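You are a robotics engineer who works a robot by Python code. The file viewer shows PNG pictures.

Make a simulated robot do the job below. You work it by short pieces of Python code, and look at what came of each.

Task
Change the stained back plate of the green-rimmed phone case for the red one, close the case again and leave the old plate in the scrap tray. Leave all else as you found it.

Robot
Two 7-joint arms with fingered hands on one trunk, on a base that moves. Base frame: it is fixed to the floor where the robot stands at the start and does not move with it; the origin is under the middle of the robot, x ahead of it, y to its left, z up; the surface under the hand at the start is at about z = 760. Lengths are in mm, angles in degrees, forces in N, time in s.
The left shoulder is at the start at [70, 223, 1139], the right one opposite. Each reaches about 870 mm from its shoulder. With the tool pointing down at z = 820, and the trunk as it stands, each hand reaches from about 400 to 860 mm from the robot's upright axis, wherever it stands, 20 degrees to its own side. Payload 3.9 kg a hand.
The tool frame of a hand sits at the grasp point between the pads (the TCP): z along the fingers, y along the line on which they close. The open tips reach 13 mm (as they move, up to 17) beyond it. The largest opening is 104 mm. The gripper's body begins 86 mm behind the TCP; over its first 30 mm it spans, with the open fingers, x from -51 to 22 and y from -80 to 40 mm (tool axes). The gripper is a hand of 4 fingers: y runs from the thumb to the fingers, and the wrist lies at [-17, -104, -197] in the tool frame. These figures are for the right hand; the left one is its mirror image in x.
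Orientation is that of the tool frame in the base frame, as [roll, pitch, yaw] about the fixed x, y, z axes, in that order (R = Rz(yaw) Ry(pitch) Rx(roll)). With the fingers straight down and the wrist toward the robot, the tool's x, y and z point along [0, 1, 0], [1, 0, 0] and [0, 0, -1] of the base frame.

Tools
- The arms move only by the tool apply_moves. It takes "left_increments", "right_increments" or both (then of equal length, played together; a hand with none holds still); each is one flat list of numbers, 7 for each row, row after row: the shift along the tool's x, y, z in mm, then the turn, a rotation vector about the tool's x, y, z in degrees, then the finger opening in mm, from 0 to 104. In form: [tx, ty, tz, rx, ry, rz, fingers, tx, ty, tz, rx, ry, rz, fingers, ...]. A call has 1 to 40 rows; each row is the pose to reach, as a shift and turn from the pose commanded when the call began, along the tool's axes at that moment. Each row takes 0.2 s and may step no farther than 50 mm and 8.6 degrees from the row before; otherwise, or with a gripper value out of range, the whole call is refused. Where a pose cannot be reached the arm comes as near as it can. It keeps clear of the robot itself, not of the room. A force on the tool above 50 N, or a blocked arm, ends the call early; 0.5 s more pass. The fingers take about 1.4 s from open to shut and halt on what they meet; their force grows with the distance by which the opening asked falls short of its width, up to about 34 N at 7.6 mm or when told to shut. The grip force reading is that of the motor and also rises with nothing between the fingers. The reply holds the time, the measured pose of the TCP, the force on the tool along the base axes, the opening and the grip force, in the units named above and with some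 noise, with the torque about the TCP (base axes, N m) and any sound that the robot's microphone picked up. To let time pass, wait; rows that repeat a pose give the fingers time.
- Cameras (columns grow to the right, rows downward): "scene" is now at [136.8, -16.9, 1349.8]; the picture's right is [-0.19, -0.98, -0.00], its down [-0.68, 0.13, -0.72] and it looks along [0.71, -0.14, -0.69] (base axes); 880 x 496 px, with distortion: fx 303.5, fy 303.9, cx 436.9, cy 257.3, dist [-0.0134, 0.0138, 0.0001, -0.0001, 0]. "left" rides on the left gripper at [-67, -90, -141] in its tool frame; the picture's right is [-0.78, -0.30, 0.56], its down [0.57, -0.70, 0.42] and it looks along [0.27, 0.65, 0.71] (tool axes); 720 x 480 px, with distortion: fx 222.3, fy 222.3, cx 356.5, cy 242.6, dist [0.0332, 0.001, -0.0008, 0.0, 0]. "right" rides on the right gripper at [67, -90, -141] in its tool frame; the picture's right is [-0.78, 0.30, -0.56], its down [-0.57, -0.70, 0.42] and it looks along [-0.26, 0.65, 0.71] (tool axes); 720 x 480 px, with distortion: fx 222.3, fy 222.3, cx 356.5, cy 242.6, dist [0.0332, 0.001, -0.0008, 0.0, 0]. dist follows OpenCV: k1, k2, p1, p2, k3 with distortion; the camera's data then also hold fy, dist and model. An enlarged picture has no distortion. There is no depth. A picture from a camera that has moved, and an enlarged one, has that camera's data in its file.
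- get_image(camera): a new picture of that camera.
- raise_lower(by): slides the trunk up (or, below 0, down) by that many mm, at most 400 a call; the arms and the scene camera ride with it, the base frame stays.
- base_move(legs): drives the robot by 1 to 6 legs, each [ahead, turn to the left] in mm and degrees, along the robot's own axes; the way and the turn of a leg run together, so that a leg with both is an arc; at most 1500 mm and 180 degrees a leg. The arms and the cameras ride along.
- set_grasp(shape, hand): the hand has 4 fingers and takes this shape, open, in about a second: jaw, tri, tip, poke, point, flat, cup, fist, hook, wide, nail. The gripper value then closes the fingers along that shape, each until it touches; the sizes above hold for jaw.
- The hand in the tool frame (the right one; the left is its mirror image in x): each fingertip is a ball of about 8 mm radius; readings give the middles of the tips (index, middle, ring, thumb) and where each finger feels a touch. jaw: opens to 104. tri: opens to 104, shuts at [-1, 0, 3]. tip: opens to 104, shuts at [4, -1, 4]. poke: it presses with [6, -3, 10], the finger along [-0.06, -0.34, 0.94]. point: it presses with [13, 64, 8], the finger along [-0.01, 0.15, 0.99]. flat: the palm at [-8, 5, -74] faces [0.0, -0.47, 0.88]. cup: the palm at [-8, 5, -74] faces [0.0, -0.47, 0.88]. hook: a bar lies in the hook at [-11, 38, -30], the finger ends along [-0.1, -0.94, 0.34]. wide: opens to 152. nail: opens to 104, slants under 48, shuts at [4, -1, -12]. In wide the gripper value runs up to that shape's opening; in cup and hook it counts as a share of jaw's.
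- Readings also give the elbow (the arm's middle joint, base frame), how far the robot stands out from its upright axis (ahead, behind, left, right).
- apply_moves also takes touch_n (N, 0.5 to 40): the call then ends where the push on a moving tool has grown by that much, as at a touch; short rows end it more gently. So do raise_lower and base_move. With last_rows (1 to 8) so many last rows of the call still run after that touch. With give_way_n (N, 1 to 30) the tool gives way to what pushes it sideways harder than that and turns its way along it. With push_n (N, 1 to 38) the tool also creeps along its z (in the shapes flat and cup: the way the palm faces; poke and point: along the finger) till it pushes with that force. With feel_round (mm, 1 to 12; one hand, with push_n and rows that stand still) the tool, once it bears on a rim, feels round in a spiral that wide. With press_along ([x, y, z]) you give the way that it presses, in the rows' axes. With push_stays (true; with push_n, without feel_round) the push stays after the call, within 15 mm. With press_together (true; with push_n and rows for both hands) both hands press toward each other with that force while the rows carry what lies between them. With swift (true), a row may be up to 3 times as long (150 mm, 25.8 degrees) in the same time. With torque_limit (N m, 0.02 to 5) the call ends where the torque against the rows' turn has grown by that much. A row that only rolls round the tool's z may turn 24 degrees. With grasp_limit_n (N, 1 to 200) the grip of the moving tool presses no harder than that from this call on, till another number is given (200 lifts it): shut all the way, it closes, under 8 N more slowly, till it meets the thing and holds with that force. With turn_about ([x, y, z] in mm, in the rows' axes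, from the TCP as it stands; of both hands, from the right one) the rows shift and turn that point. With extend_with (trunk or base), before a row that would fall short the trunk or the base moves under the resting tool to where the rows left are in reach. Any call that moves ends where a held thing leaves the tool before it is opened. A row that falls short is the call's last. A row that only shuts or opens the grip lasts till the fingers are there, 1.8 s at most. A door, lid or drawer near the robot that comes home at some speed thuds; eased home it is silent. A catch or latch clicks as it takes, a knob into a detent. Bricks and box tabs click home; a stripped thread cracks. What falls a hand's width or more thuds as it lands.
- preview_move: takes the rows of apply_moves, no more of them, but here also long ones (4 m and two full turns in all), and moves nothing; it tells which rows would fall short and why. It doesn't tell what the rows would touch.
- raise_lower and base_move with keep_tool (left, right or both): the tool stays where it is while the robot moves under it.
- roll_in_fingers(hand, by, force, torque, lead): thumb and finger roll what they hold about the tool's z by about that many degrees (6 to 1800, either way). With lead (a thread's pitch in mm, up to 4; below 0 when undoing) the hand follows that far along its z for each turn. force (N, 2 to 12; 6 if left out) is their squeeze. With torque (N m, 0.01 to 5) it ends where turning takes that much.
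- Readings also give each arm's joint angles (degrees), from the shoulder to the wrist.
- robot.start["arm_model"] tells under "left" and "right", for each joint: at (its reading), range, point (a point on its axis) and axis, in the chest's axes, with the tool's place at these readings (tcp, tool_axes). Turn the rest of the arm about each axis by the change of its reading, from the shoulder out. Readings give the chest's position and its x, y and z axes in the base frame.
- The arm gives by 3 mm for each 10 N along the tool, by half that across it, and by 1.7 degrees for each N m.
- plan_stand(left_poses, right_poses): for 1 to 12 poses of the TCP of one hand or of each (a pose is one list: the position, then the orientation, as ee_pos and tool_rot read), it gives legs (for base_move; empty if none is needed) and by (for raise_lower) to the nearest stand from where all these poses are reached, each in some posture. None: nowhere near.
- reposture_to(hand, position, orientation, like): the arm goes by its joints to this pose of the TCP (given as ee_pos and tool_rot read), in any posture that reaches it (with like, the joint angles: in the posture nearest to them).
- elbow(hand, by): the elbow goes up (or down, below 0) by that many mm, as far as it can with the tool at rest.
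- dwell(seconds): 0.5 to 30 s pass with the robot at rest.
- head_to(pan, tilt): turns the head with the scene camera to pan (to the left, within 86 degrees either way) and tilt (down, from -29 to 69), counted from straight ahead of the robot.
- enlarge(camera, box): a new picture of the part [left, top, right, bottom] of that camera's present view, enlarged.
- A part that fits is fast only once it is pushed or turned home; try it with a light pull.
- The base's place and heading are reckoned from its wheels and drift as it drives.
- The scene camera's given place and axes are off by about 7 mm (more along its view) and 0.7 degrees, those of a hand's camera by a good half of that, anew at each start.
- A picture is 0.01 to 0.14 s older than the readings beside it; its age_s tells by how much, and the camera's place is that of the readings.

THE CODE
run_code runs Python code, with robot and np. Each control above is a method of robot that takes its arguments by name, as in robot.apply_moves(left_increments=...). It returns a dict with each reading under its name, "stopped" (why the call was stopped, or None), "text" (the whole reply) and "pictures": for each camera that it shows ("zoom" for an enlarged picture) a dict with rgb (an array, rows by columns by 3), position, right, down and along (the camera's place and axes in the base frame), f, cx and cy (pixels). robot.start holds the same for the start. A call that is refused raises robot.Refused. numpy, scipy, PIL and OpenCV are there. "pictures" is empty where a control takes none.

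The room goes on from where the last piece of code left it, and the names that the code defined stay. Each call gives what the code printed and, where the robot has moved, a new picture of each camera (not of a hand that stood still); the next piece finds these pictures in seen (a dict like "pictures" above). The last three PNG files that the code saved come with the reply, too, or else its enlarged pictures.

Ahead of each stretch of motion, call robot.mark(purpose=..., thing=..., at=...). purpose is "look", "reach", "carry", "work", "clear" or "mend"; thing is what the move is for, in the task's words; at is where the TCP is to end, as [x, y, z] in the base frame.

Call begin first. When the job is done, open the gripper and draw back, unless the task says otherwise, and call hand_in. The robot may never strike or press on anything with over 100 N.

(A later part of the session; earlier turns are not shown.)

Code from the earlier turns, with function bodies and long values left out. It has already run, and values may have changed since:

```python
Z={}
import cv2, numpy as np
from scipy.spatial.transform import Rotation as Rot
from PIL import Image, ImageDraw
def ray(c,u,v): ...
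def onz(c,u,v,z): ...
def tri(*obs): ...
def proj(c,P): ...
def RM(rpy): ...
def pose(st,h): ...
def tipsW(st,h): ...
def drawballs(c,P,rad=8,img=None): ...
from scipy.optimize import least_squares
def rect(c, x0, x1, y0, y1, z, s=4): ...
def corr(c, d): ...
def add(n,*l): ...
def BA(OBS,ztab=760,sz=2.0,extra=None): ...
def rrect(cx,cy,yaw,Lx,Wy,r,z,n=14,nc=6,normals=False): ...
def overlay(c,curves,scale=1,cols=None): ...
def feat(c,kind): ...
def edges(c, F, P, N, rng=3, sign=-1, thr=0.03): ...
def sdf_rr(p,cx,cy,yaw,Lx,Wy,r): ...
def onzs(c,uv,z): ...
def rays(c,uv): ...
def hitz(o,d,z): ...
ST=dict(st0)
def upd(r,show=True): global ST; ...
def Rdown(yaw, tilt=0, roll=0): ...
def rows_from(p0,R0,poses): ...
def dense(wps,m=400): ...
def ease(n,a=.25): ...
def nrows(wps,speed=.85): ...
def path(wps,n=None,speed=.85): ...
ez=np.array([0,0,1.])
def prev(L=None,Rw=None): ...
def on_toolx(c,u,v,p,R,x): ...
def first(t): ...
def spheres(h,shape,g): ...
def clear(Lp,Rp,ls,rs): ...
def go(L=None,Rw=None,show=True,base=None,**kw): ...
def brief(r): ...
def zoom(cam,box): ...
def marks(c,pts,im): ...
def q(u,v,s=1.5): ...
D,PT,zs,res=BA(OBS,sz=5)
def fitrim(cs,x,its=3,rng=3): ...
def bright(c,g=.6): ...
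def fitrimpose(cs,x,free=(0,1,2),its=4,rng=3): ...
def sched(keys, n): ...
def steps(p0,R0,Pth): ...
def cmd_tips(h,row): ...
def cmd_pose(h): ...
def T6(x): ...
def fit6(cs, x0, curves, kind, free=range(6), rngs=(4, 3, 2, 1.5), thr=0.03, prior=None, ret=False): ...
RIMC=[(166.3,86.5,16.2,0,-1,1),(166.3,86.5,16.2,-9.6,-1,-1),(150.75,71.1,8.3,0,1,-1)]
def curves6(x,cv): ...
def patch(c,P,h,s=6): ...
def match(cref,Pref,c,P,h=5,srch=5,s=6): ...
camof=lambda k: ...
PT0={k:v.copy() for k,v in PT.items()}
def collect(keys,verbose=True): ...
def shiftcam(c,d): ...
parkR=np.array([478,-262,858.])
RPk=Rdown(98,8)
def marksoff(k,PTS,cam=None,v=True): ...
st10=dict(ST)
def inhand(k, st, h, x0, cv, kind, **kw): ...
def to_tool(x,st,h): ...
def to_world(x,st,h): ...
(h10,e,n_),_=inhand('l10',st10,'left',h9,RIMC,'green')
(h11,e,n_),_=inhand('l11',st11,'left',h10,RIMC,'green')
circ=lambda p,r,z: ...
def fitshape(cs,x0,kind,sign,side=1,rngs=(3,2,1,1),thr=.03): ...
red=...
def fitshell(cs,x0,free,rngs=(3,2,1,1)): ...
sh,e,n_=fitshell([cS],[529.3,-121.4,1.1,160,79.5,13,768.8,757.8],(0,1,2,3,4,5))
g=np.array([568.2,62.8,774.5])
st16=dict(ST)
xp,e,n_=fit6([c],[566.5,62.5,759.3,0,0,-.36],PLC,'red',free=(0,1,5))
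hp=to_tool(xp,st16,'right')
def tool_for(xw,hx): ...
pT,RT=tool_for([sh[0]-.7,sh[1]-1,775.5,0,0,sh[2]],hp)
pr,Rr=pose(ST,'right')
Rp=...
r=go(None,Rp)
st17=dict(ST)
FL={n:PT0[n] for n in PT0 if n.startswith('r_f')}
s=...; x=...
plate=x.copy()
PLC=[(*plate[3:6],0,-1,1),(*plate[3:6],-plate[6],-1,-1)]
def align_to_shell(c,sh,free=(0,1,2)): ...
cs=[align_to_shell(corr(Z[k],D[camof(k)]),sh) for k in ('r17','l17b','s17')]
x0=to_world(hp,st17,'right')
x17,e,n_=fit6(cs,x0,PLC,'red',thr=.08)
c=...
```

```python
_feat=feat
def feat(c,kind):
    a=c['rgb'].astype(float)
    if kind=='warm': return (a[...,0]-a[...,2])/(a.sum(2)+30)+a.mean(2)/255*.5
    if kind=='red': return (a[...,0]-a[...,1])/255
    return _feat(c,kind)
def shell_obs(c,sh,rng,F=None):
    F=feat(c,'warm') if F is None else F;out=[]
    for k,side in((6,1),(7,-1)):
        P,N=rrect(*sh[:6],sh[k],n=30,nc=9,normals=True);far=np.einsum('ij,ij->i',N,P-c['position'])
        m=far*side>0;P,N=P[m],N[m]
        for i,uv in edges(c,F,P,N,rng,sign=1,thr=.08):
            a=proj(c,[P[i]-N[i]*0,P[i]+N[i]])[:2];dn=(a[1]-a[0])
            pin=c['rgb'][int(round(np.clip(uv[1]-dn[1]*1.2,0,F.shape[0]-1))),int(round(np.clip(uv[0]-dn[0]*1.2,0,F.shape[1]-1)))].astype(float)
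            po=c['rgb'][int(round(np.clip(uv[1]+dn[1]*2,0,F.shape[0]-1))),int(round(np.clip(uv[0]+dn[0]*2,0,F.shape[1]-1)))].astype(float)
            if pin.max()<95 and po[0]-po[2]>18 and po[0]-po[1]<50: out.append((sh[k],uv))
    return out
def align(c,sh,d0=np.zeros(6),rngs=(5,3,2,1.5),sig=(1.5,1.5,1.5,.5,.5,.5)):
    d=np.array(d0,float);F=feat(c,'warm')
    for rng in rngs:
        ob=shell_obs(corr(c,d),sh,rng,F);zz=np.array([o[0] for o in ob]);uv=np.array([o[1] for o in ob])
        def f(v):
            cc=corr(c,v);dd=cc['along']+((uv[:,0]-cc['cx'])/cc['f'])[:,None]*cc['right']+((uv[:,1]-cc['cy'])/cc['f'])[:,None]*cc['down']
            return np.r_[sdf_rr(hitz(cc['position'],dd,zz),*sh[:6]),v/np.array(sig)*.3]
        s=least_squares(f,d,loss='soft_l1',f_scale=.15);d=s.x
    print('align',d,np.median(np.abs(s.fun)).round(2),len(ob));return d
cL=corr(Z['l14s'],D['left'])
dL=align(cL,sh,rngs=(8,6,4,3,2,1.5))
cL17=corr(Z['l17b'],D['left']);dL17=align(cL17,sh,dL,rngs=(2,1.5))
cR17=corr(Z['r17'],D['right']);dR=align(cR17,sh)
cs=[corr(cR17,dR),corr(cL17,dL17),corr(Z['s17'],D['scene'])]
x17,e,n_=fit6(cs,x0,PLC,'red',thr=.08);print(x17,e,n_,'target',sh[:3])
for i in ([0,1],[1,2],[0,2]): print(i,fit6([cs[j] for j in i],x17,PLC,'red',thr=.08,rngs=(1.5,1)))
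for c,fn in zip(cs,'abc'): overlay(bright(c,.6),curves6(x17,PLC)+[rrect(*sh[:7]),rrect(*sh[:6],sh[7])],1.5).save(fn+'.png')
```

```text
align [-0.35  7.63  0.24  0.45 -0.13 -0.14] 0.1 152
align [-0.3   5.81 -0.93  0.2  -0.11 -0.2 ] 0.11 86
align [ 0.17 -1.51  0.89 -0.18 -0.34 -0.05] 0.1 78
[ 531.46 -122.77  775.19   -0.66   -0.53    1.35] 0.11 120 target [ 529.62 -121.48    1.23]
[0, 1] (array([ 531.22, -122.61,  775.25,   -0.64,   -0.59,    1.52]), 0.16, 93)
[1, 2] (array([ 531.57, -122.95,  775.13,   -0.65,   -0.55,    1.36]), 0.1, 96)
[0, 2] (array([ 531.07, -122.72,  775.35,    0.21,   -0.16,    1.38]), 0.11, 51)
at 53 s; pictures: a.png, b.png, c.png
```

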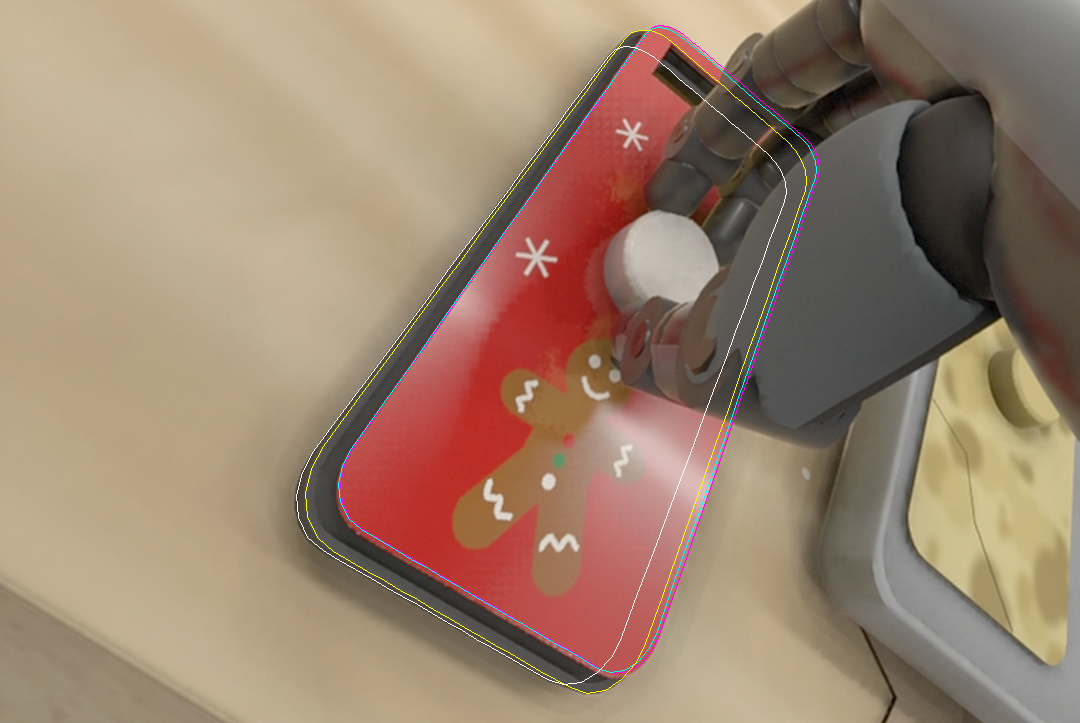

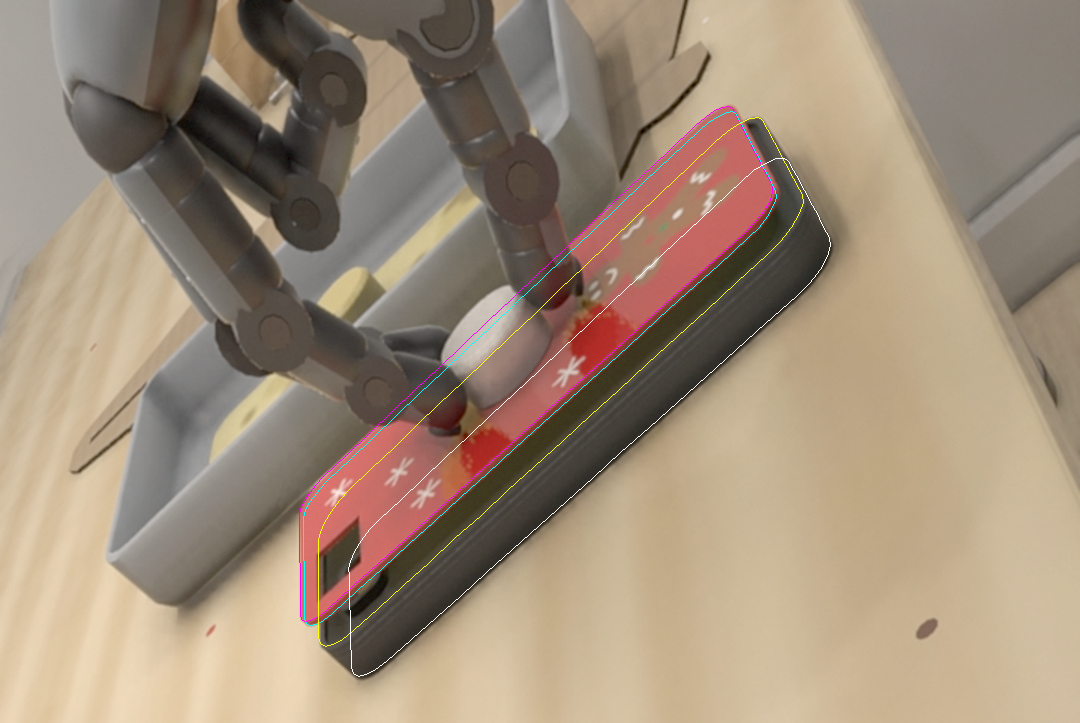

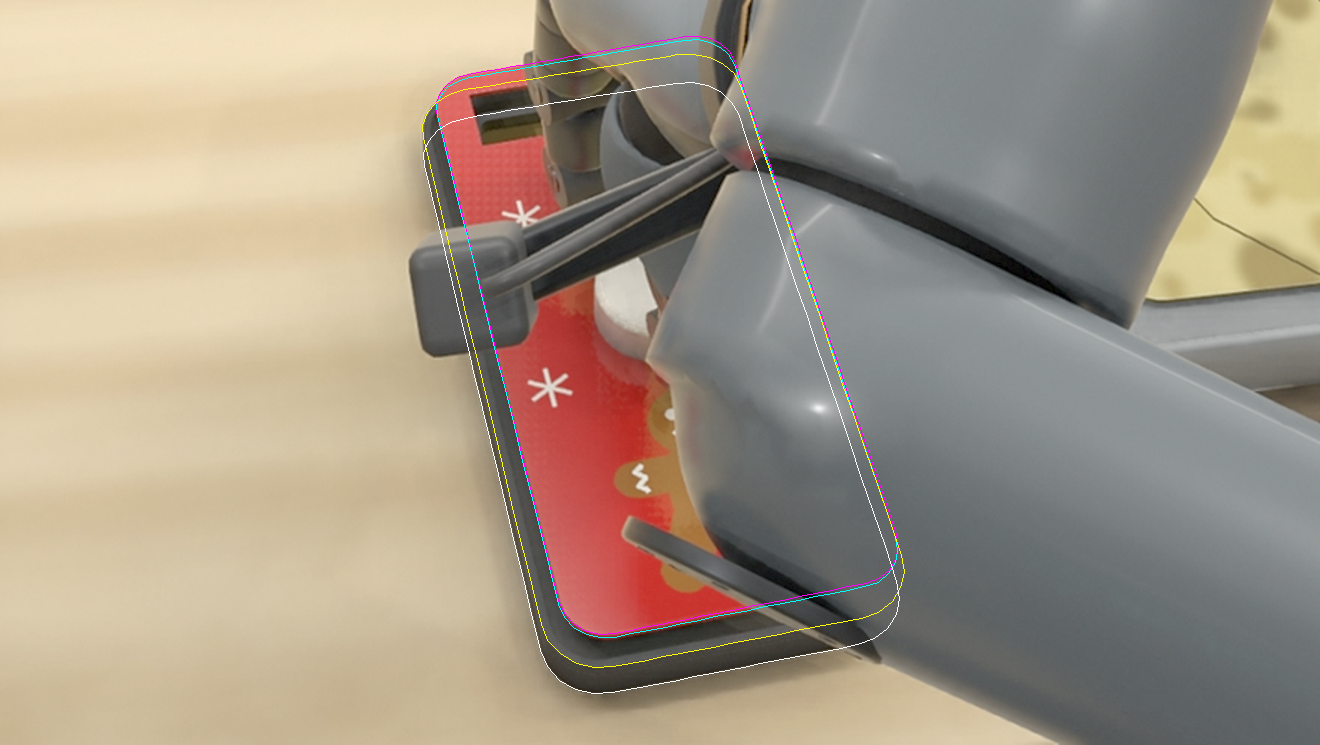

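```python
def measure_plate(tag,x0):
    global dR,dL17
    Z['r'+tag]=zoom('right',[205,205,405,440]);Z['l'+tag]=zoom('left',[255,60,375,160]);Z['s'+tag]=zoom('scene',[400,283,500,357])
    cR_,cL_,cS_=[corr(Z[k+tag],D[camof(k)]) for k in 'rls']
    dR=align(cR_,sh,dR,rngs=(3,2,1.5));dL17=align(cL_,sh,dL17,rngs=(2,1.5));align(cS_,sh,rngs=(2,1))
    cs=[corr(cR_,dR),corr(cL_,dL17),cS_]
    x,e,n_=fit6(cs,x0,PLC,'red',thr=.08,rngs=(3,2,1.5,1));print('plate',x,e,n_,'off',x[:2]-sh[:2],x[5]-sh[2])
    for c,fn in zip(cs,'abc'): Image.fromarray(bright(c,.55)['rgb']).resize((1080,int(1080*c['rgb'].shape[0]/c['rgb'].shape[1])),Image.BICUBIC).save(fn+'.png')
    return x
pr,Rr=pose(ST,'right');d=np.array([-1.8,1.3,-3.2])
r=go(None,[(pr+d*[.7,.7,.5],Rr,0),(pr+d,Rr,0)],show=False);print(ST['right_ee_pos'],ST['right_tool_rot'],ST['right_contact_force'],np.array(ST['right_ee_pos'])-pr)
x18=measure_plate('18',x17+np.r_[d,0,0,0])
```

```text
[529.8, -122.1, 787.9] [-179.9, 0.2, 95.4] [0.4, -0.5, 0.3] [-1.1  0.9 -4.4]
align [ 0.31 -0.63  2.03  0.01 -0.39 -0.19] 0.1 76
align [-1.05  3.99  0.03  0.07 -0.03 -0.13] 0.1 79
align [-0.22  0.17 -3.15  0.07  0.03  0.04] 0.08 60
plate [ 529.29 -121.53  771.92   -0.42   -0.46    1.19] 0.2 119 off [-0.33 -0.05] -0.04543406049583165
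at 53 s; pictures: scene, right, a.png, b.png, c.png
```

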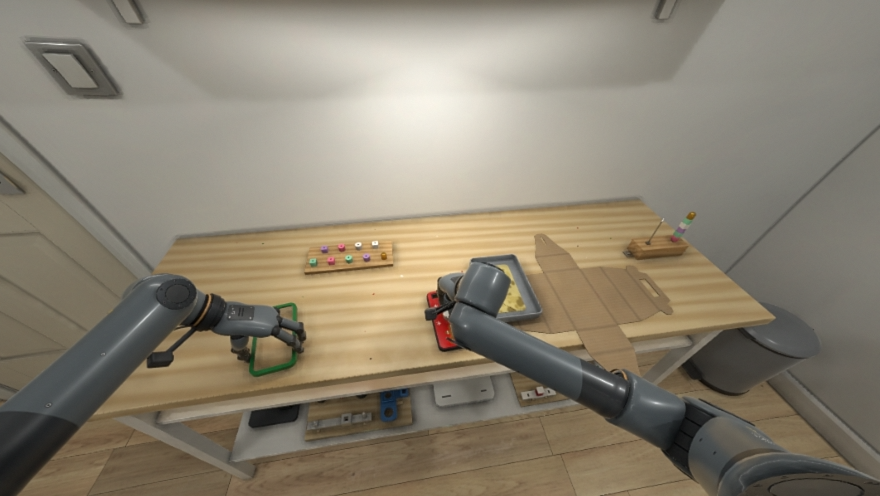

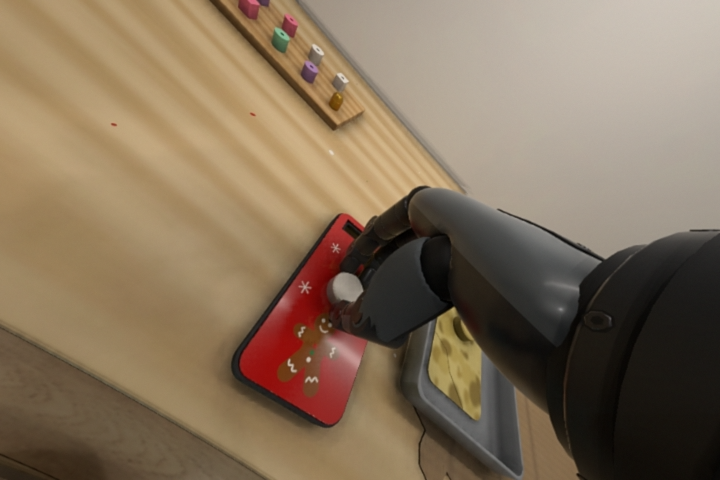

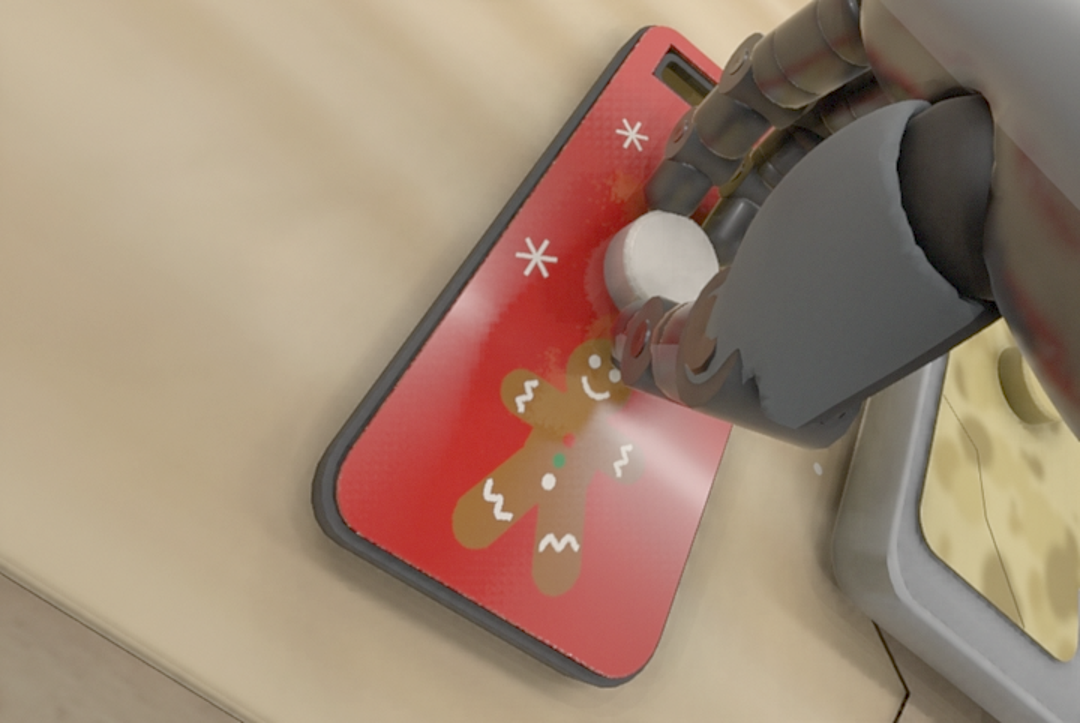

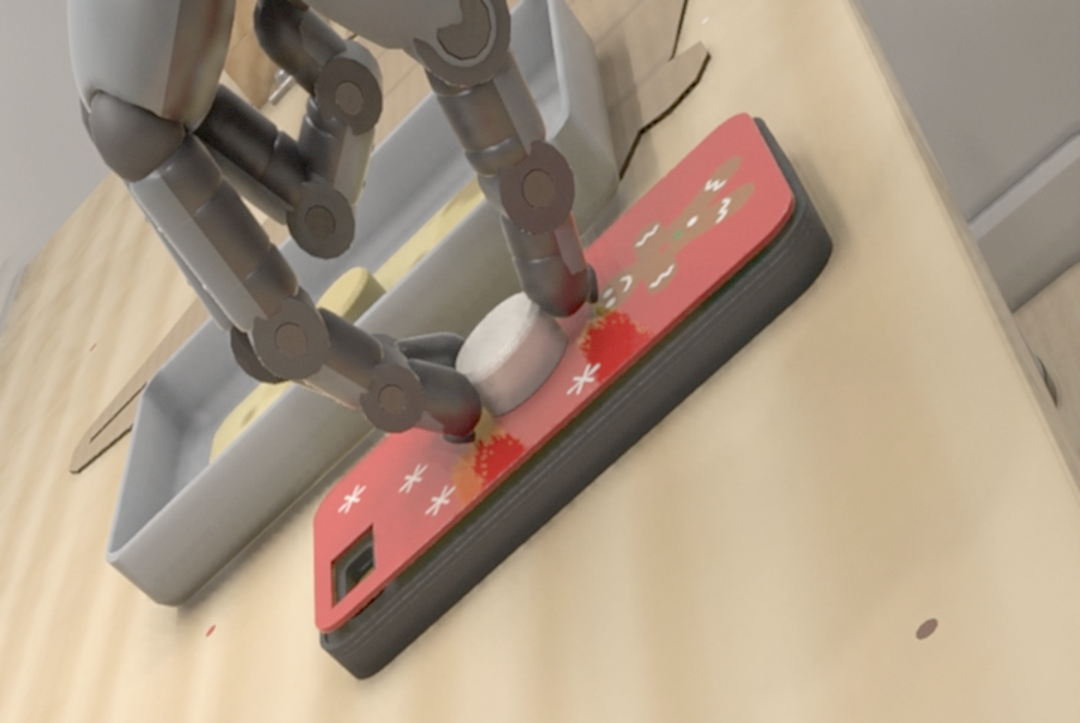

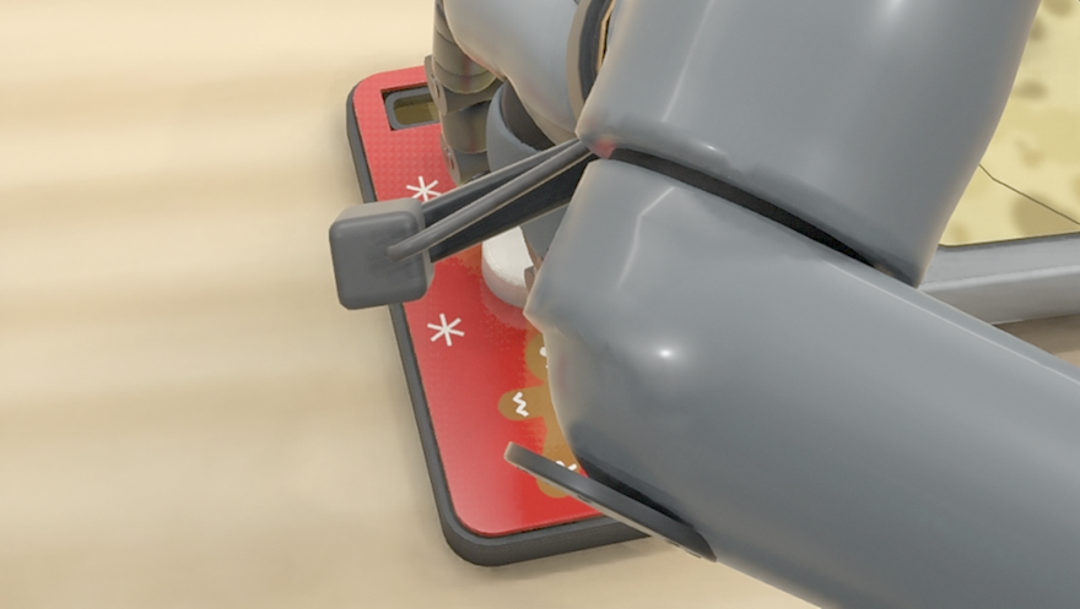

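```python
pr,Rr=pose(ST,'right')
r=go(None,[(pr+[.15,0,-dz],Rr,0) for dz in (1,2,3,4,5,6)],touch_n=3,show=False);print(r['stopped'],ST['right_ee_pos'],ST['right_tool_rot'],ST['right_contact_force'],ST['right_wrist_torque'],np.array(ST['right_ee_pos'])-pr,[l for l in r['text'].split('\n') if 'heard' in l])
x19=measure_plate('19',x18+[0,0,-3,0,0,0])
```

```text
stopped in row 6 (right hand): the force on the tool changed by as much as was asked; the commanded pose now lies on the row's line, as far along as the tool got [529.3, -123.1, 784.9] [-179.9, 0.2, 95.4] [0.2, 0.2, 0.5] [0.02, 0.02, -0.01] [-0.5 -1.  -3. ] []
align [-0.55 -1.63  0.98 -0.1  -0.23 -0.18] 0.09 107
align [-1.3   5.83 -1.72  0.12 -0.02 -0.07] 0.09 113
align [-0.41  0.3  -1.98  0.04  0.04  0.06] 0.07 71
plate [ 529.59 -121.97  769.      0.52   -0.06    1.6 ] 0.19 121 off [-0.03 -0.49] 0.3655598098296762
at 55 s; pictures: scene, right, a.png, b.png, c.png
```

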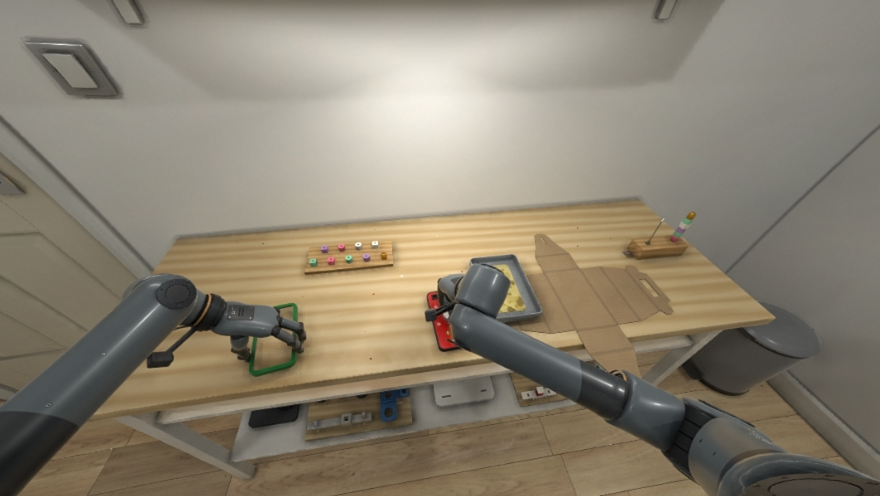

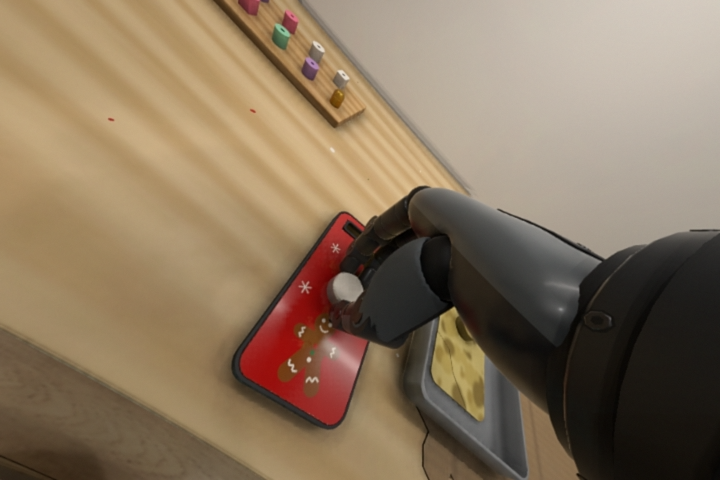

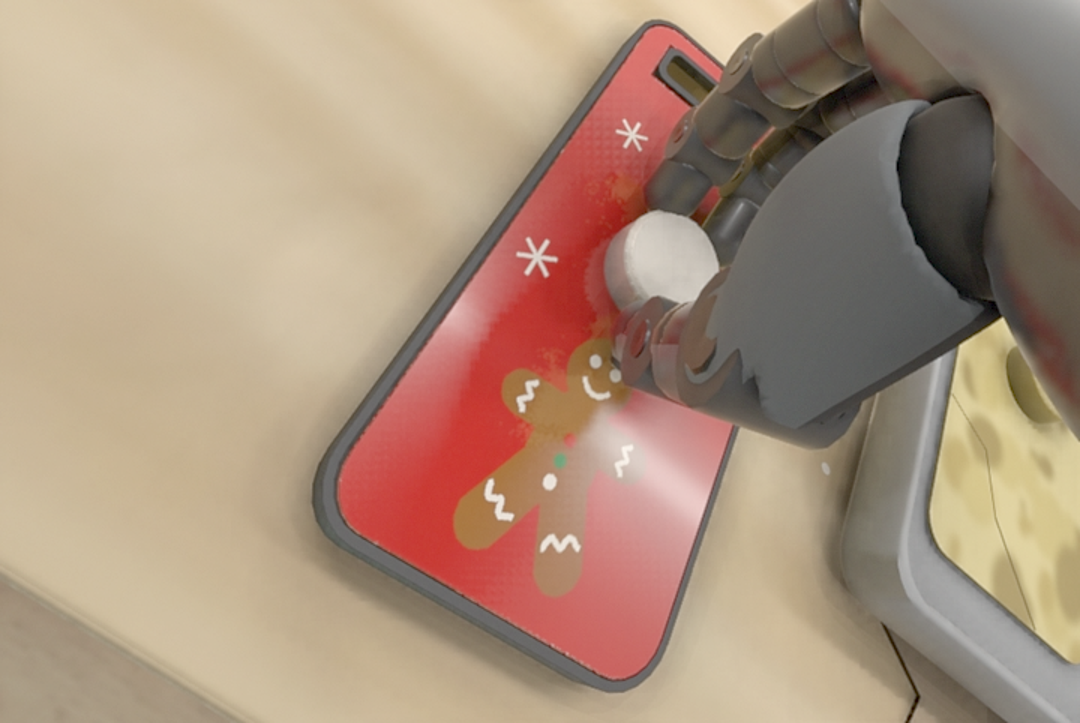

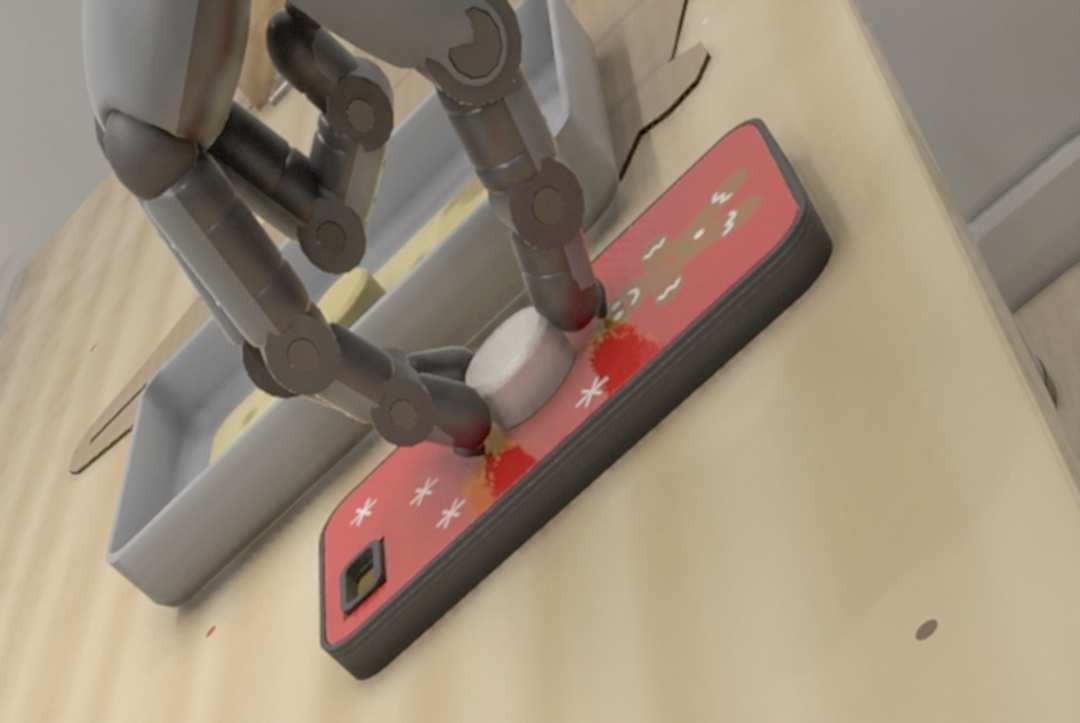

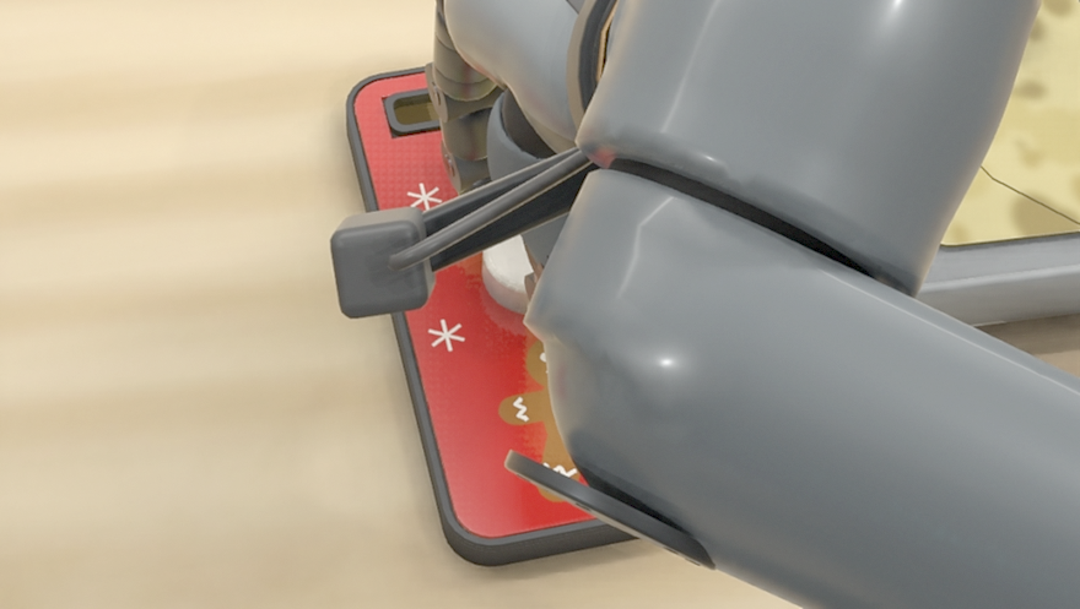

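```python
st19=dict(ST)
Z['s19w']=zoom('scene',[215,295,335,385]);Z['l19']=zoom('left',[255,200,465,410])
xw0=to_world(h11,ST,'left')
cSw=corr(Z['s19w'],D['scene']);cLw=corr(Z['l19'],D['left'])
xa,e,n_=fit6([cLw],xw0,RIMC,'green');print('left only',xa,e,to_tool(xa,ST,'left'))
xb,e,n_=fit6([cSw],xa,RIMC,'green',rngs=(6,4,3,2,1.5));print('scene only',xb,e,to_tool(xb,ST,'left'))
cs10=[corr(Z['r10'],D['right']),corr(Z['l10'],D['left']),corr(Z['s10'],D['scene'])]
xc,e,n_=fit6(cs10,to_world(h10,st10,'left'),RIMC,'green');print('at lift, 3 cams',xc,e,to_tool(xc,st10,'left'))
hR=to_tool(xa,ST,'left');hR[:3]=[35.3,2.5,0.8];hR[3:]=[-179.5,-1.4,.55]
pH,RH=tool_for([sh[0],sh[1],783.5,0,0,sh[2]],hR);print(pH,Rot.from_matrix(RH).as_euler('xyz',degrees=True))
pr,Rr=pose(ST,'right');pl,Rl=pose(ST,'left')
n=17
Rp=sched([(0,pr+3*ez,Rr,42),(3,pr+[-2,-6,34],Rr,42),(11,parkR,RPk,50)],n)
Lp=sched([(0,pl,Rl,0),(3,pl+[0,-35,24],Rl,0),(8,(pl+pH)*[.5,.5,0]+[0,0,818],Rdown(4),0),(13,pH+[0,10,27],RH,0),(14,pH+[0,2,22],RH,0),(17,pH,RH,0)],n)
print(steps(pl,Rl,Lp),steps(pr,Rr,Rp),clear([(p,R,85) for p,R,g in Lp],Rp,'tri','tri').round(),first(prev(Lp,Rp)))
print(np.array([p for p,_,_ in Lp]).round().T)
```

```text
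left only [540.64 256.93 780.74   0.83   1.53   6.87] 0.13 [  34.68    3.58    0.63 -179.28   -1.83    1.04]
scene only [544.44 260.04 780.19   1.16   1.09   6.77] 0.11 [  38.86    1.01    1.21 -178.95   -1.39    1.13]
at lift, 3 cams [540.25 -93.07 810.46   0.95   1.9    1.12] 0.21 [  36.08    2.84    0.67 -179.25   -1.8     0.89]
[ 494.25 -120.08  783.42] [179.49  -1.4    1.79]
(np.float64(43.1), np.float64(1.0)) (np.float64(26.1), np.float64(1.6)) [252. 244. 233. 224. 218. 212. 208. 203. 186. 157. 121.  87.  66.  59.  59.  61.  63.] every row is in reach
[[ 506.  506.  506.  505.  504.  503.  501.  500.  499.  497.  496.  495.  494.  494.  494.  494.  494.]
 [ 250.  237.  221.  200.  171.  137.  102.   68.   30.  -13.  -55.  -90. -110. -118. -119. -120. -120.]
 [ 787.  797.  805.  809.  813.  815.  817.  818.  818.  817.  815.  813.  810.  805.  797.  788.  783.]]
at 55 s; pictures: scene, 187_zoom.png, 188_zoom.png
```

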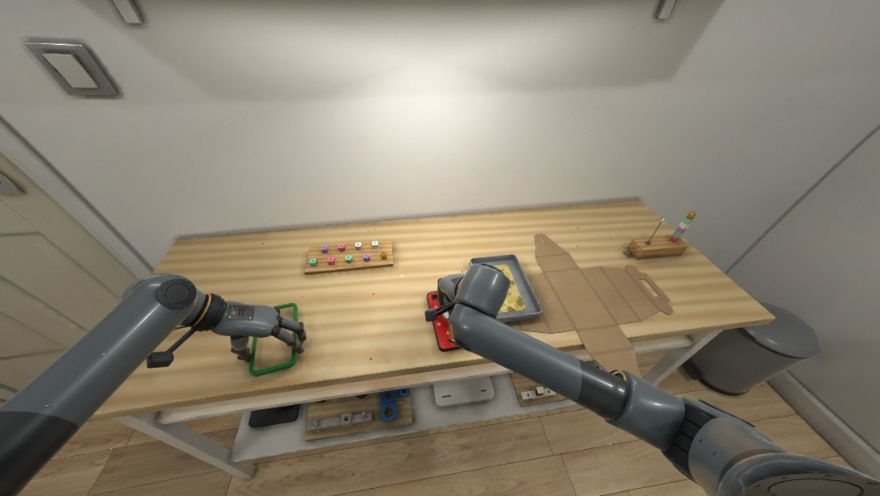

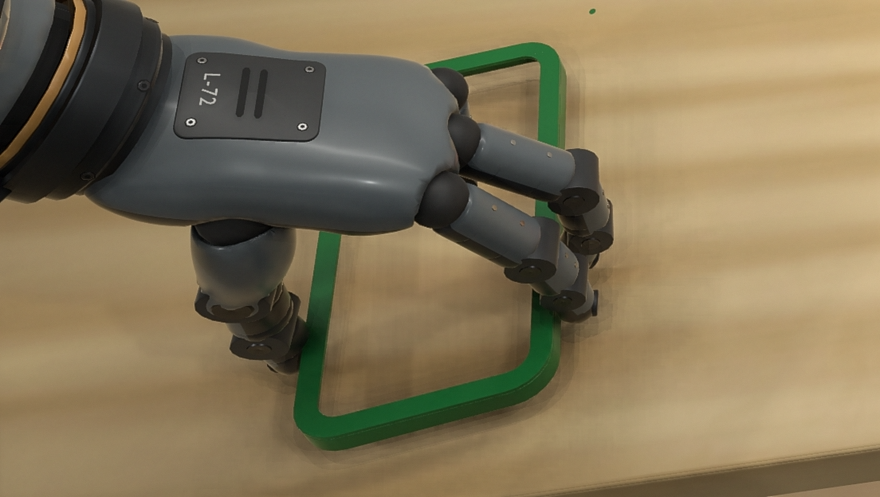

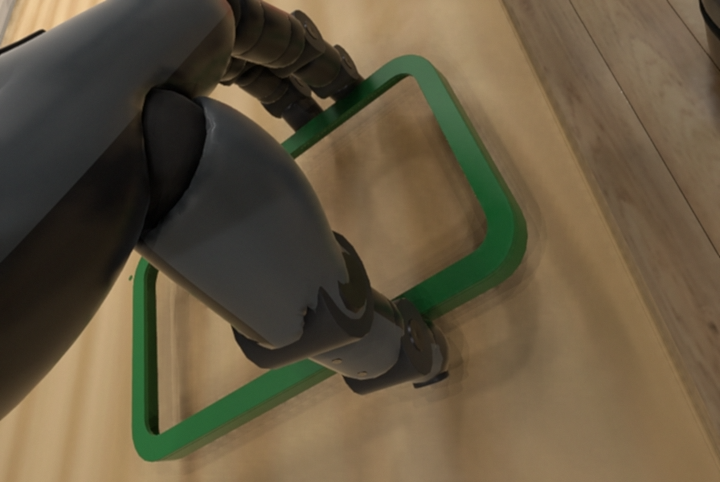

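```python
hR=np.array([36,2.8,.7,-179.25,-1.75,.9])
pH,RH=tool_for([sh[0],sh[1],785,0,0,sh[2]],hR)
robot.mark(purpose='clear',thing='red back plate, seated in the case',at=[float(v) for v in pr+3*ez])
r=go(None,[(pr,Rr,42),(pr+3*ez,Rr,42)],show=False);print(r['stopped'],ST['right_grip_width'])
pr,Rr=pose(ST,'right');pl,Rl=pose(ST,'left')
Rp=sched([(0,pr,Rr,42),(3,pr+[-2,-6,31],Rr,42),(11,parkR,RPk,42)],n)
Lp=sched([(0,pl,Rl,0),(3,pl+[0,-35,24],Rl,0),(8,(pl+pH)*[.5,.5,0]+[0,0,818],Rdown(4),0),(13,pH+[0,10,27],RH,0),(14,pH+[0,2,22],RH,0),(17,pH,RH,0)],n)
robot.mark(purpose='carry',thing='green rim, back onto the phone case (right hand draws aside)',at=[float(v) for v in pH-13*ez])
r=go(Lp,Rp);print(r['stopped'])
st20=dict(ST);Z['r20']=zoom('right',[75,110,305,290]);Z['s20']=zoom('scene',[395,280,500,360]);Z['l20']=zoom('left',[255,200,465,410])
for k,fn in zip(('r20','s20','l20'),'abc'): Image.fromarray(bright(Z[k])['rgb']).save(fn+'.png')
```

```text
None 41.9
time: 60.9
left_ee_pos: [493.4, -119.2, 782.4]
left_tool_rot: [179.3, -1.8, 2.0]
left_contact_force: [-0.4, 0.0, -0.8]
left_wrist_torque: [-0.02, 0.02, 0.02]
left_grip_width: 83.4
left_grip_force: 7.3
left_fingertips: [[-11.7, 47.9, 5.4], [11.5, 49.7, 4.3], [29.9, -5.0, -64.2], [1.1, -49.2, 2.8]]
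left_touch: [[-11.1, 42.0, -0.4], [11.0, 44.1, 4.3], -, [-0.1, -43.3, -1.5]]
left_joint angles: [41.5, 18.6, -52.6, 96.3, 58.0, -66.8, -23.7]
right_ee_pos: [476.4, -261.2, 858.4]
right_tool_rot: [171.9, 0.0, 97.9]
right_contact_force: [0.2, -0.5, -0.7]
right_wrist_torque: [-0.04, -0.04, 0.01]
right_grip_width: 42.1
right_grip_force: 0.1
right_fingertips: [[8.8, 28.8, 4.1], [-10.6, 28.9, 4.0], [-30.5, -7.0, -53.6], [-0.3, -30.0, 2.6]]
right_joint angles: [-11.9, 57.9, -11.7, 139.0, 24.7, -62.0, 39.5]
left joints allow a turn about the tool's z of: [100.0, -90.0]
right joints allow a turn about the tool's z of: [70.0, -230.0]
chest position: [1.2, -0.5, 1136.9]
None
at 61 s; pictures: scene, right, left, a.png, b.png, c.png
```

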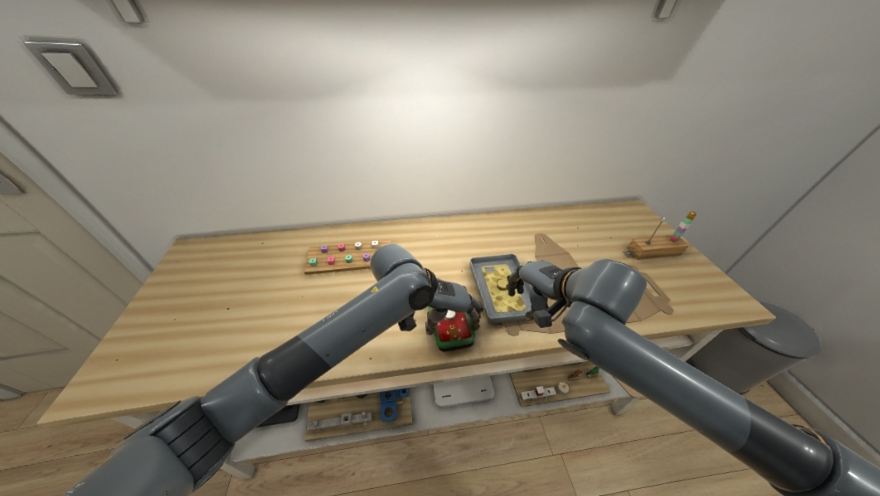

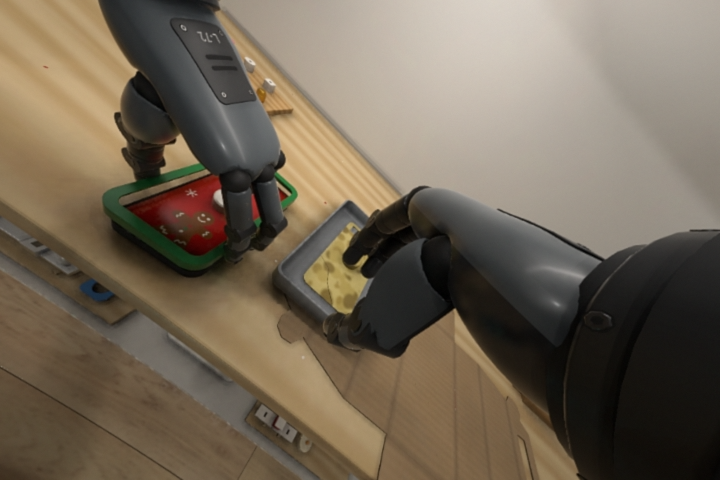

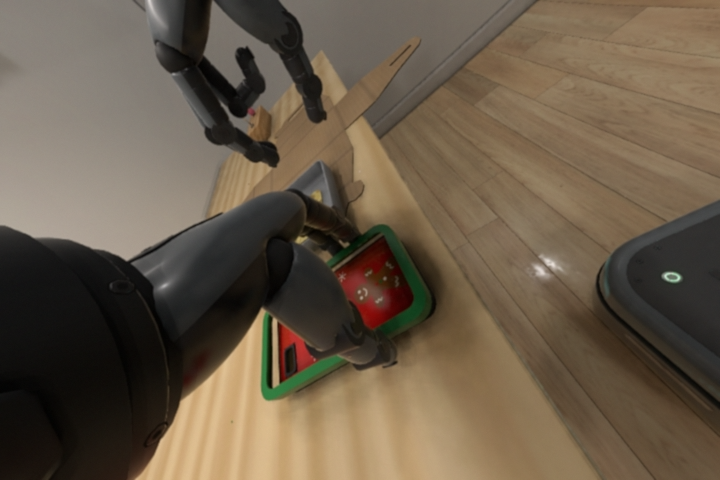

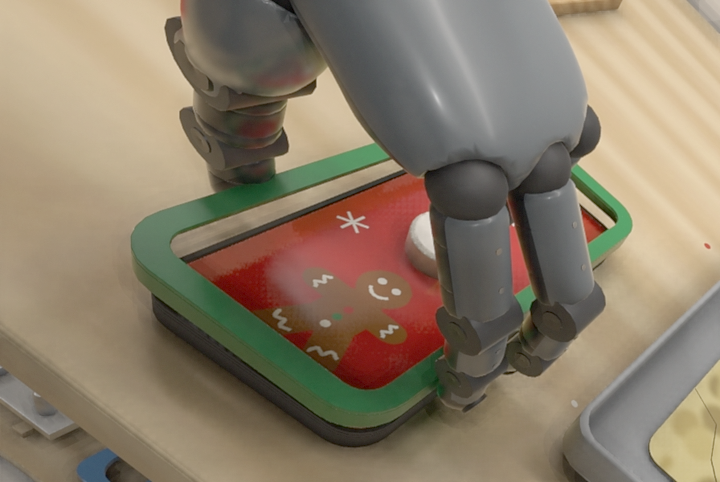

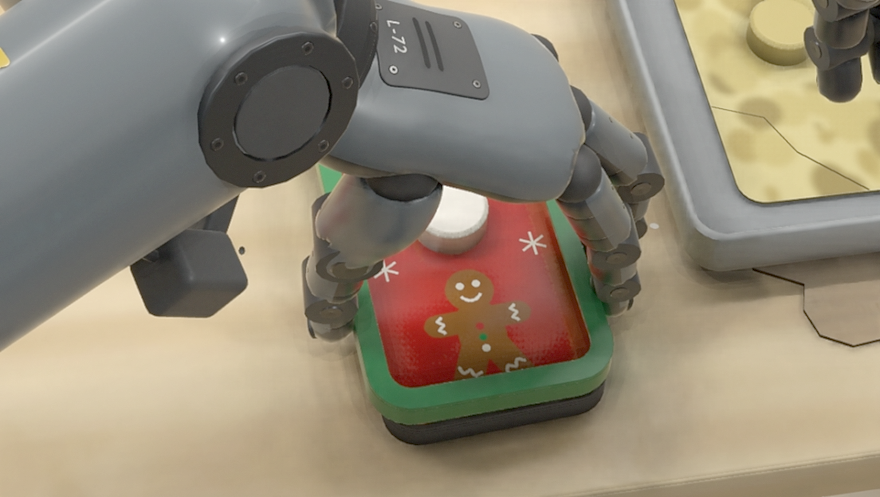

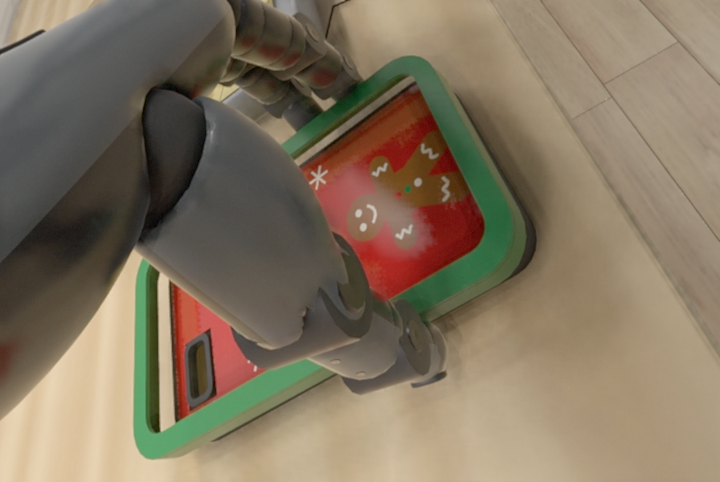

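```python
cRef=corr(Z['s14_red'],D['scene'])
def Rz(a): return Rot.from_euler('z',a,degrees=True).as_matrix()
# pattern points, from the top-down view of the red plate (5 px/mm, x 470..660, y 7..117)
PP={n:np.array([660-v/5,117-(u-550)/5,759.3]) for n,(u,v) in dict(f0=(920,155),f1=(944,315),f2=(958,540),f3=(699,302),f4=(678,538),f5=(820,263),face=(817,612),btn=(817,722),la=(750,673),ra=(884,673),ll=(778,774),rl=(857,777)).items()}
PLOC={n:Rz(-plate[2])@(P-np.r_[plate[:2],759.3]) for n,P in PP.items()}
def patchG(c,P,h,yaw,s=6):
    t=np.arange(h,-h,-1/s);X,Y=np.meshgrid(t,t,indexing='ij');Q=P+np.stack([X.ravel(),Y.ravel(),0*X.ravel()],1)@Rz(yaw).T
    uv=proj(c,Q).astype(np.float32);g=cv2.remap(c['rgb'],uv[:,0].reshape(X.shape),uv[:,1].reshape(X.shape),cv2.INTER_CUBIC).astype(np.float32)[...,2]
    return cv2.GaussianBlur(g,(0,0),1.5)-cv2.GaussianBlur(g,(0,0),9)
def plate_obs(c,pp,srch=5,h=5,s=6):
    out=[]
    for n in PP:
        P=np.r_[pp[:2],pp[3]]+Rz(pp[2])@PLOC[n];uv=proj(c,P)[0];H,W=c['rgb'].shape[:2]
        if not(15<uv[0]<W-15 and 15<uv[1]<H-15): continue
        M=cv2.matchTemplate(patchG(c,P,h+srch,pp[2]),patchG(cRef,PP[n],h,plate[2]),cv2.TM_CCOEFF_NORMED);i,j=np.unravel_index(M.argmax(),M.shape)
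        if M[i,j]<.82 or i in(0,M.shape[0]-1) or j in(0,M.shape[1]-1): continue
        di=(M[i-1,j]-M[i+1,j])/(2*(M[i-1,j]-2*M[i,j]+M[i+1,j]));dj=(M[i,j-1]-M[i,j+1])/(2*(M[i,j-1]-2*M[i,j]+M[i,j+1]))
        Q=P+Rz(pp[2])@[srch-(i+di)/s,srch-(j+dj)/s,0];out.append((n,Q,proj(c,Q)[0]))
    return out
def plate_pose(c,pp):
    ob=plate_obs(c,pp);A=np.array([PLOC[o[0]] for o in ob]);B=np.array([o[1] for o in ob])
    s=least_squares(lambda v:((A@Rz(v[2]).T)[:,:2]+v[:2]-B[:,:2]).ravel(),pp[:3],loss='soft_l1',f_scale=.15)
    return np.r_[s.x,pp[3]],np.abs(s.fun).max().round(2),[o[0] for o in ob]
def align2(c,pp,sh,sig=(1.5,1.5,1.5,.4,.4,.4)):
    d=np.zeros(6);F=feat(c,'warm');ob=plate_obs(c,pp)
    W=np.array([np.r_[pp[:2],pp[3]]+Rz(pp[2])@PLOC[o[0]] for o in ob]);U=np.array([o[2] for o in ob]);so=[]
    def rays_(cc,uv): return cc['along']+((uv[:,0]-cc['cx'])/cc['f'])[:,None]*cc['right']+((uv[:,1]-cc['cy'])/cc['f'])[:,None]*cc['down']
    for it in range(3):
        def f(v):
            cc=corr(c,v);r=[(hitz(cc['position'],rays_(cc,U),pp[3])-W)[:,:2].ravel()*2,v/np.array(sig)*.3]
            if so: r.append(sdf_rr(hitz(cc['position'],rays_(cc,np.array([o[1] for o in so])),np.array([o[0] for o in so])),*sh[:6])*.5)
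            return np.concatenate(r)
        s=least_squares(f,d,loss='soft_l1',f_scale=.2);d=s.x
        so=[o for o in shell_obs(corr(c,d),sh,1.5,F) if o[0]<760]
    print('align2',d,np.median(np.abs(s.fun)).round(2),len(ob),len(so));return corr(c,d)
pp=np.array([529.6,-121.9,1.4,768.9])
for k in ('s19','s20','r20','l20'): print(k,plate_pose(corr(Z[k],D[camof(k)]),pp))
cS=corr(Z['s20'],D['scene']);pp=plate_pose(cS,pp)[0]
ob=[o for o in shell_obs(cS,sh,2) if o[0]<760];Q=onzs(cS,[o[1] for o in ob],sh[7]);print('shell residual',len(ob),sdf_rr(Q,*sh[:6]).round(1))
cS14=corr(Z['s14'],D['scene']);ob=[o for o in shell_obs(cS14,sh,2) if o[0]<760];Q=onzs(cS14,[o[1] for o in ob],sh[7]);print('before',len(ob),sdf_rr(Q,*sh[:6]).round(1))
```

```text
s19 (array([ 529.27, -121.94,    1.32,  768.9 ]), np.float64(0.04), ['f3', 'f4', 'la'])
s20 (array([ 529.33, -121.96,    1.32,  768.9 ]), np.float64(0.03), ['f2', 'face', 'btn', 'la', 'ra', 'll', 'rl'])
r20 (array([ 530.07, -122.89,    1.36,  768.9 ]), np.float64(0.04), ['f4', 'face', 'btn', 'la', 'ra', 'll', 'rl'])
l20 (array([ 528.17, -121.77,    1.22,  768.9 ]), np.float64(0.21), ['f2', 'face', 'btn', 'la', 'ra', 'll', 'rl'])
shell residual 29 [ 1.5  1.4  1.5  1.5  1.6  1.  -0.7  1.2 -0.6 -0.7 -0.7 -0.6 -0.6 -0.6 -0.5 -0.4  0.1  0.3 -0.1 -0.1 -0.1 -0.  -0.1 -0.2 -0.2 -0.2 -0.  -0.   0.4]
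before 76 [ 0.   0.   0.1  0.   0.  -0.1  0.   0.   0.   0.   0.1 -0.1  0.  -0.1 -0.1  0.   0.   0.   0.   0.   0.  -0.1  0.1  0.   0.   0.1  0.   0.   0.
  0.   0.   0.1 -0.2 -0.5 -0.5 -0.6 -0.7 -0.6 -0.5 -0.4 -0.4 -0.5 -0.4 -0.5 -0.4 -0.5 -0.3 -0.5 -0.4 -0.3 -0.5 -0.5 -0.2 -0.4 -0.3 -0.1 -0.3 -0.1
 -0.2 -0.1 -0.4 -0.5 -0.2 -0.3 -0.2 -0.5 -0.5 -0.2 -0.4 -0.5 -0.5 -0.4 -0.3 -0.3 -0.2  0.1]
at 61 s; pictures: none, as the robot has not moved
```

```python
def measure_rim(tag,x0,new=True,save=True,ov=False):
    global pp
    if new: Z['r'+tag]=zoom('right',[75,110,305,290]);Z['s'+tag]=zoom('scene',[395,280,500,360]);Z['l'+tag]=zoom('left',[255,200,465,410])
    cS=corr(Z['s'+tag],D['scene']);pp,e,nn=plate_pose(cS,pp);print('plate',pp,e,len(nn))
    shh=sh.copy();shh[:3]=pp[:3]+[.25,.3,-.07]
    cs=[align2(corr(Z[k+tag],D[camof(k)]),pp,shh) for k in 'rl']+[cS]
    x,e,n_=fit6(cs,x0,RIMC,'green',rngs=(3,2,1.5,1));print('rim',x,e,n_,'off',x[:2]-shh[:2],round(x[5]-shh[2],2))
    for i in ([0,1],[1,2],[0,2]): print(i,fit6([cs[j] for j in i],x,RIMC,'green',rngs=(1.5,1))[0])
    if save:
        for c,fn in zip(cs,'abc'): overlay(bright(c,.6),curves6(x,RIMC) if ov else [],1.4).save(fn+'.png')
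    return x,shh
x20,shh=measure_rim('20',to_world(hR,ST,'left'),new=False,ov=True)
```

```text
plate [ 529.33 -121.96    1.32  768.9 ] 0.04 7
align2 [-0.45 -0.33 -0.48 -0.06 -0.12  0.05] 0.04 7 9
align2 [-0.82  0.01 -0.8  -0.08 -0.08 -0.04] 0.06 7 23
rim [ 530.9  -120.31  784.13    0.69    0.63    0.6 ] 0.2 285 off [1.31 1.34] -0.65
[0, 1] [ 530.86 -120.3   784.11    0.66    0.6     0.63]
[1, 2] [ 530.78 -120.19  784.38    0.85    0.75    0.54]
[0, 2] [ 530.85 -120.3   784.14    0.48    0.66    0.6 ]
at 61 s; pictures: a.png, b.png, c.png
```

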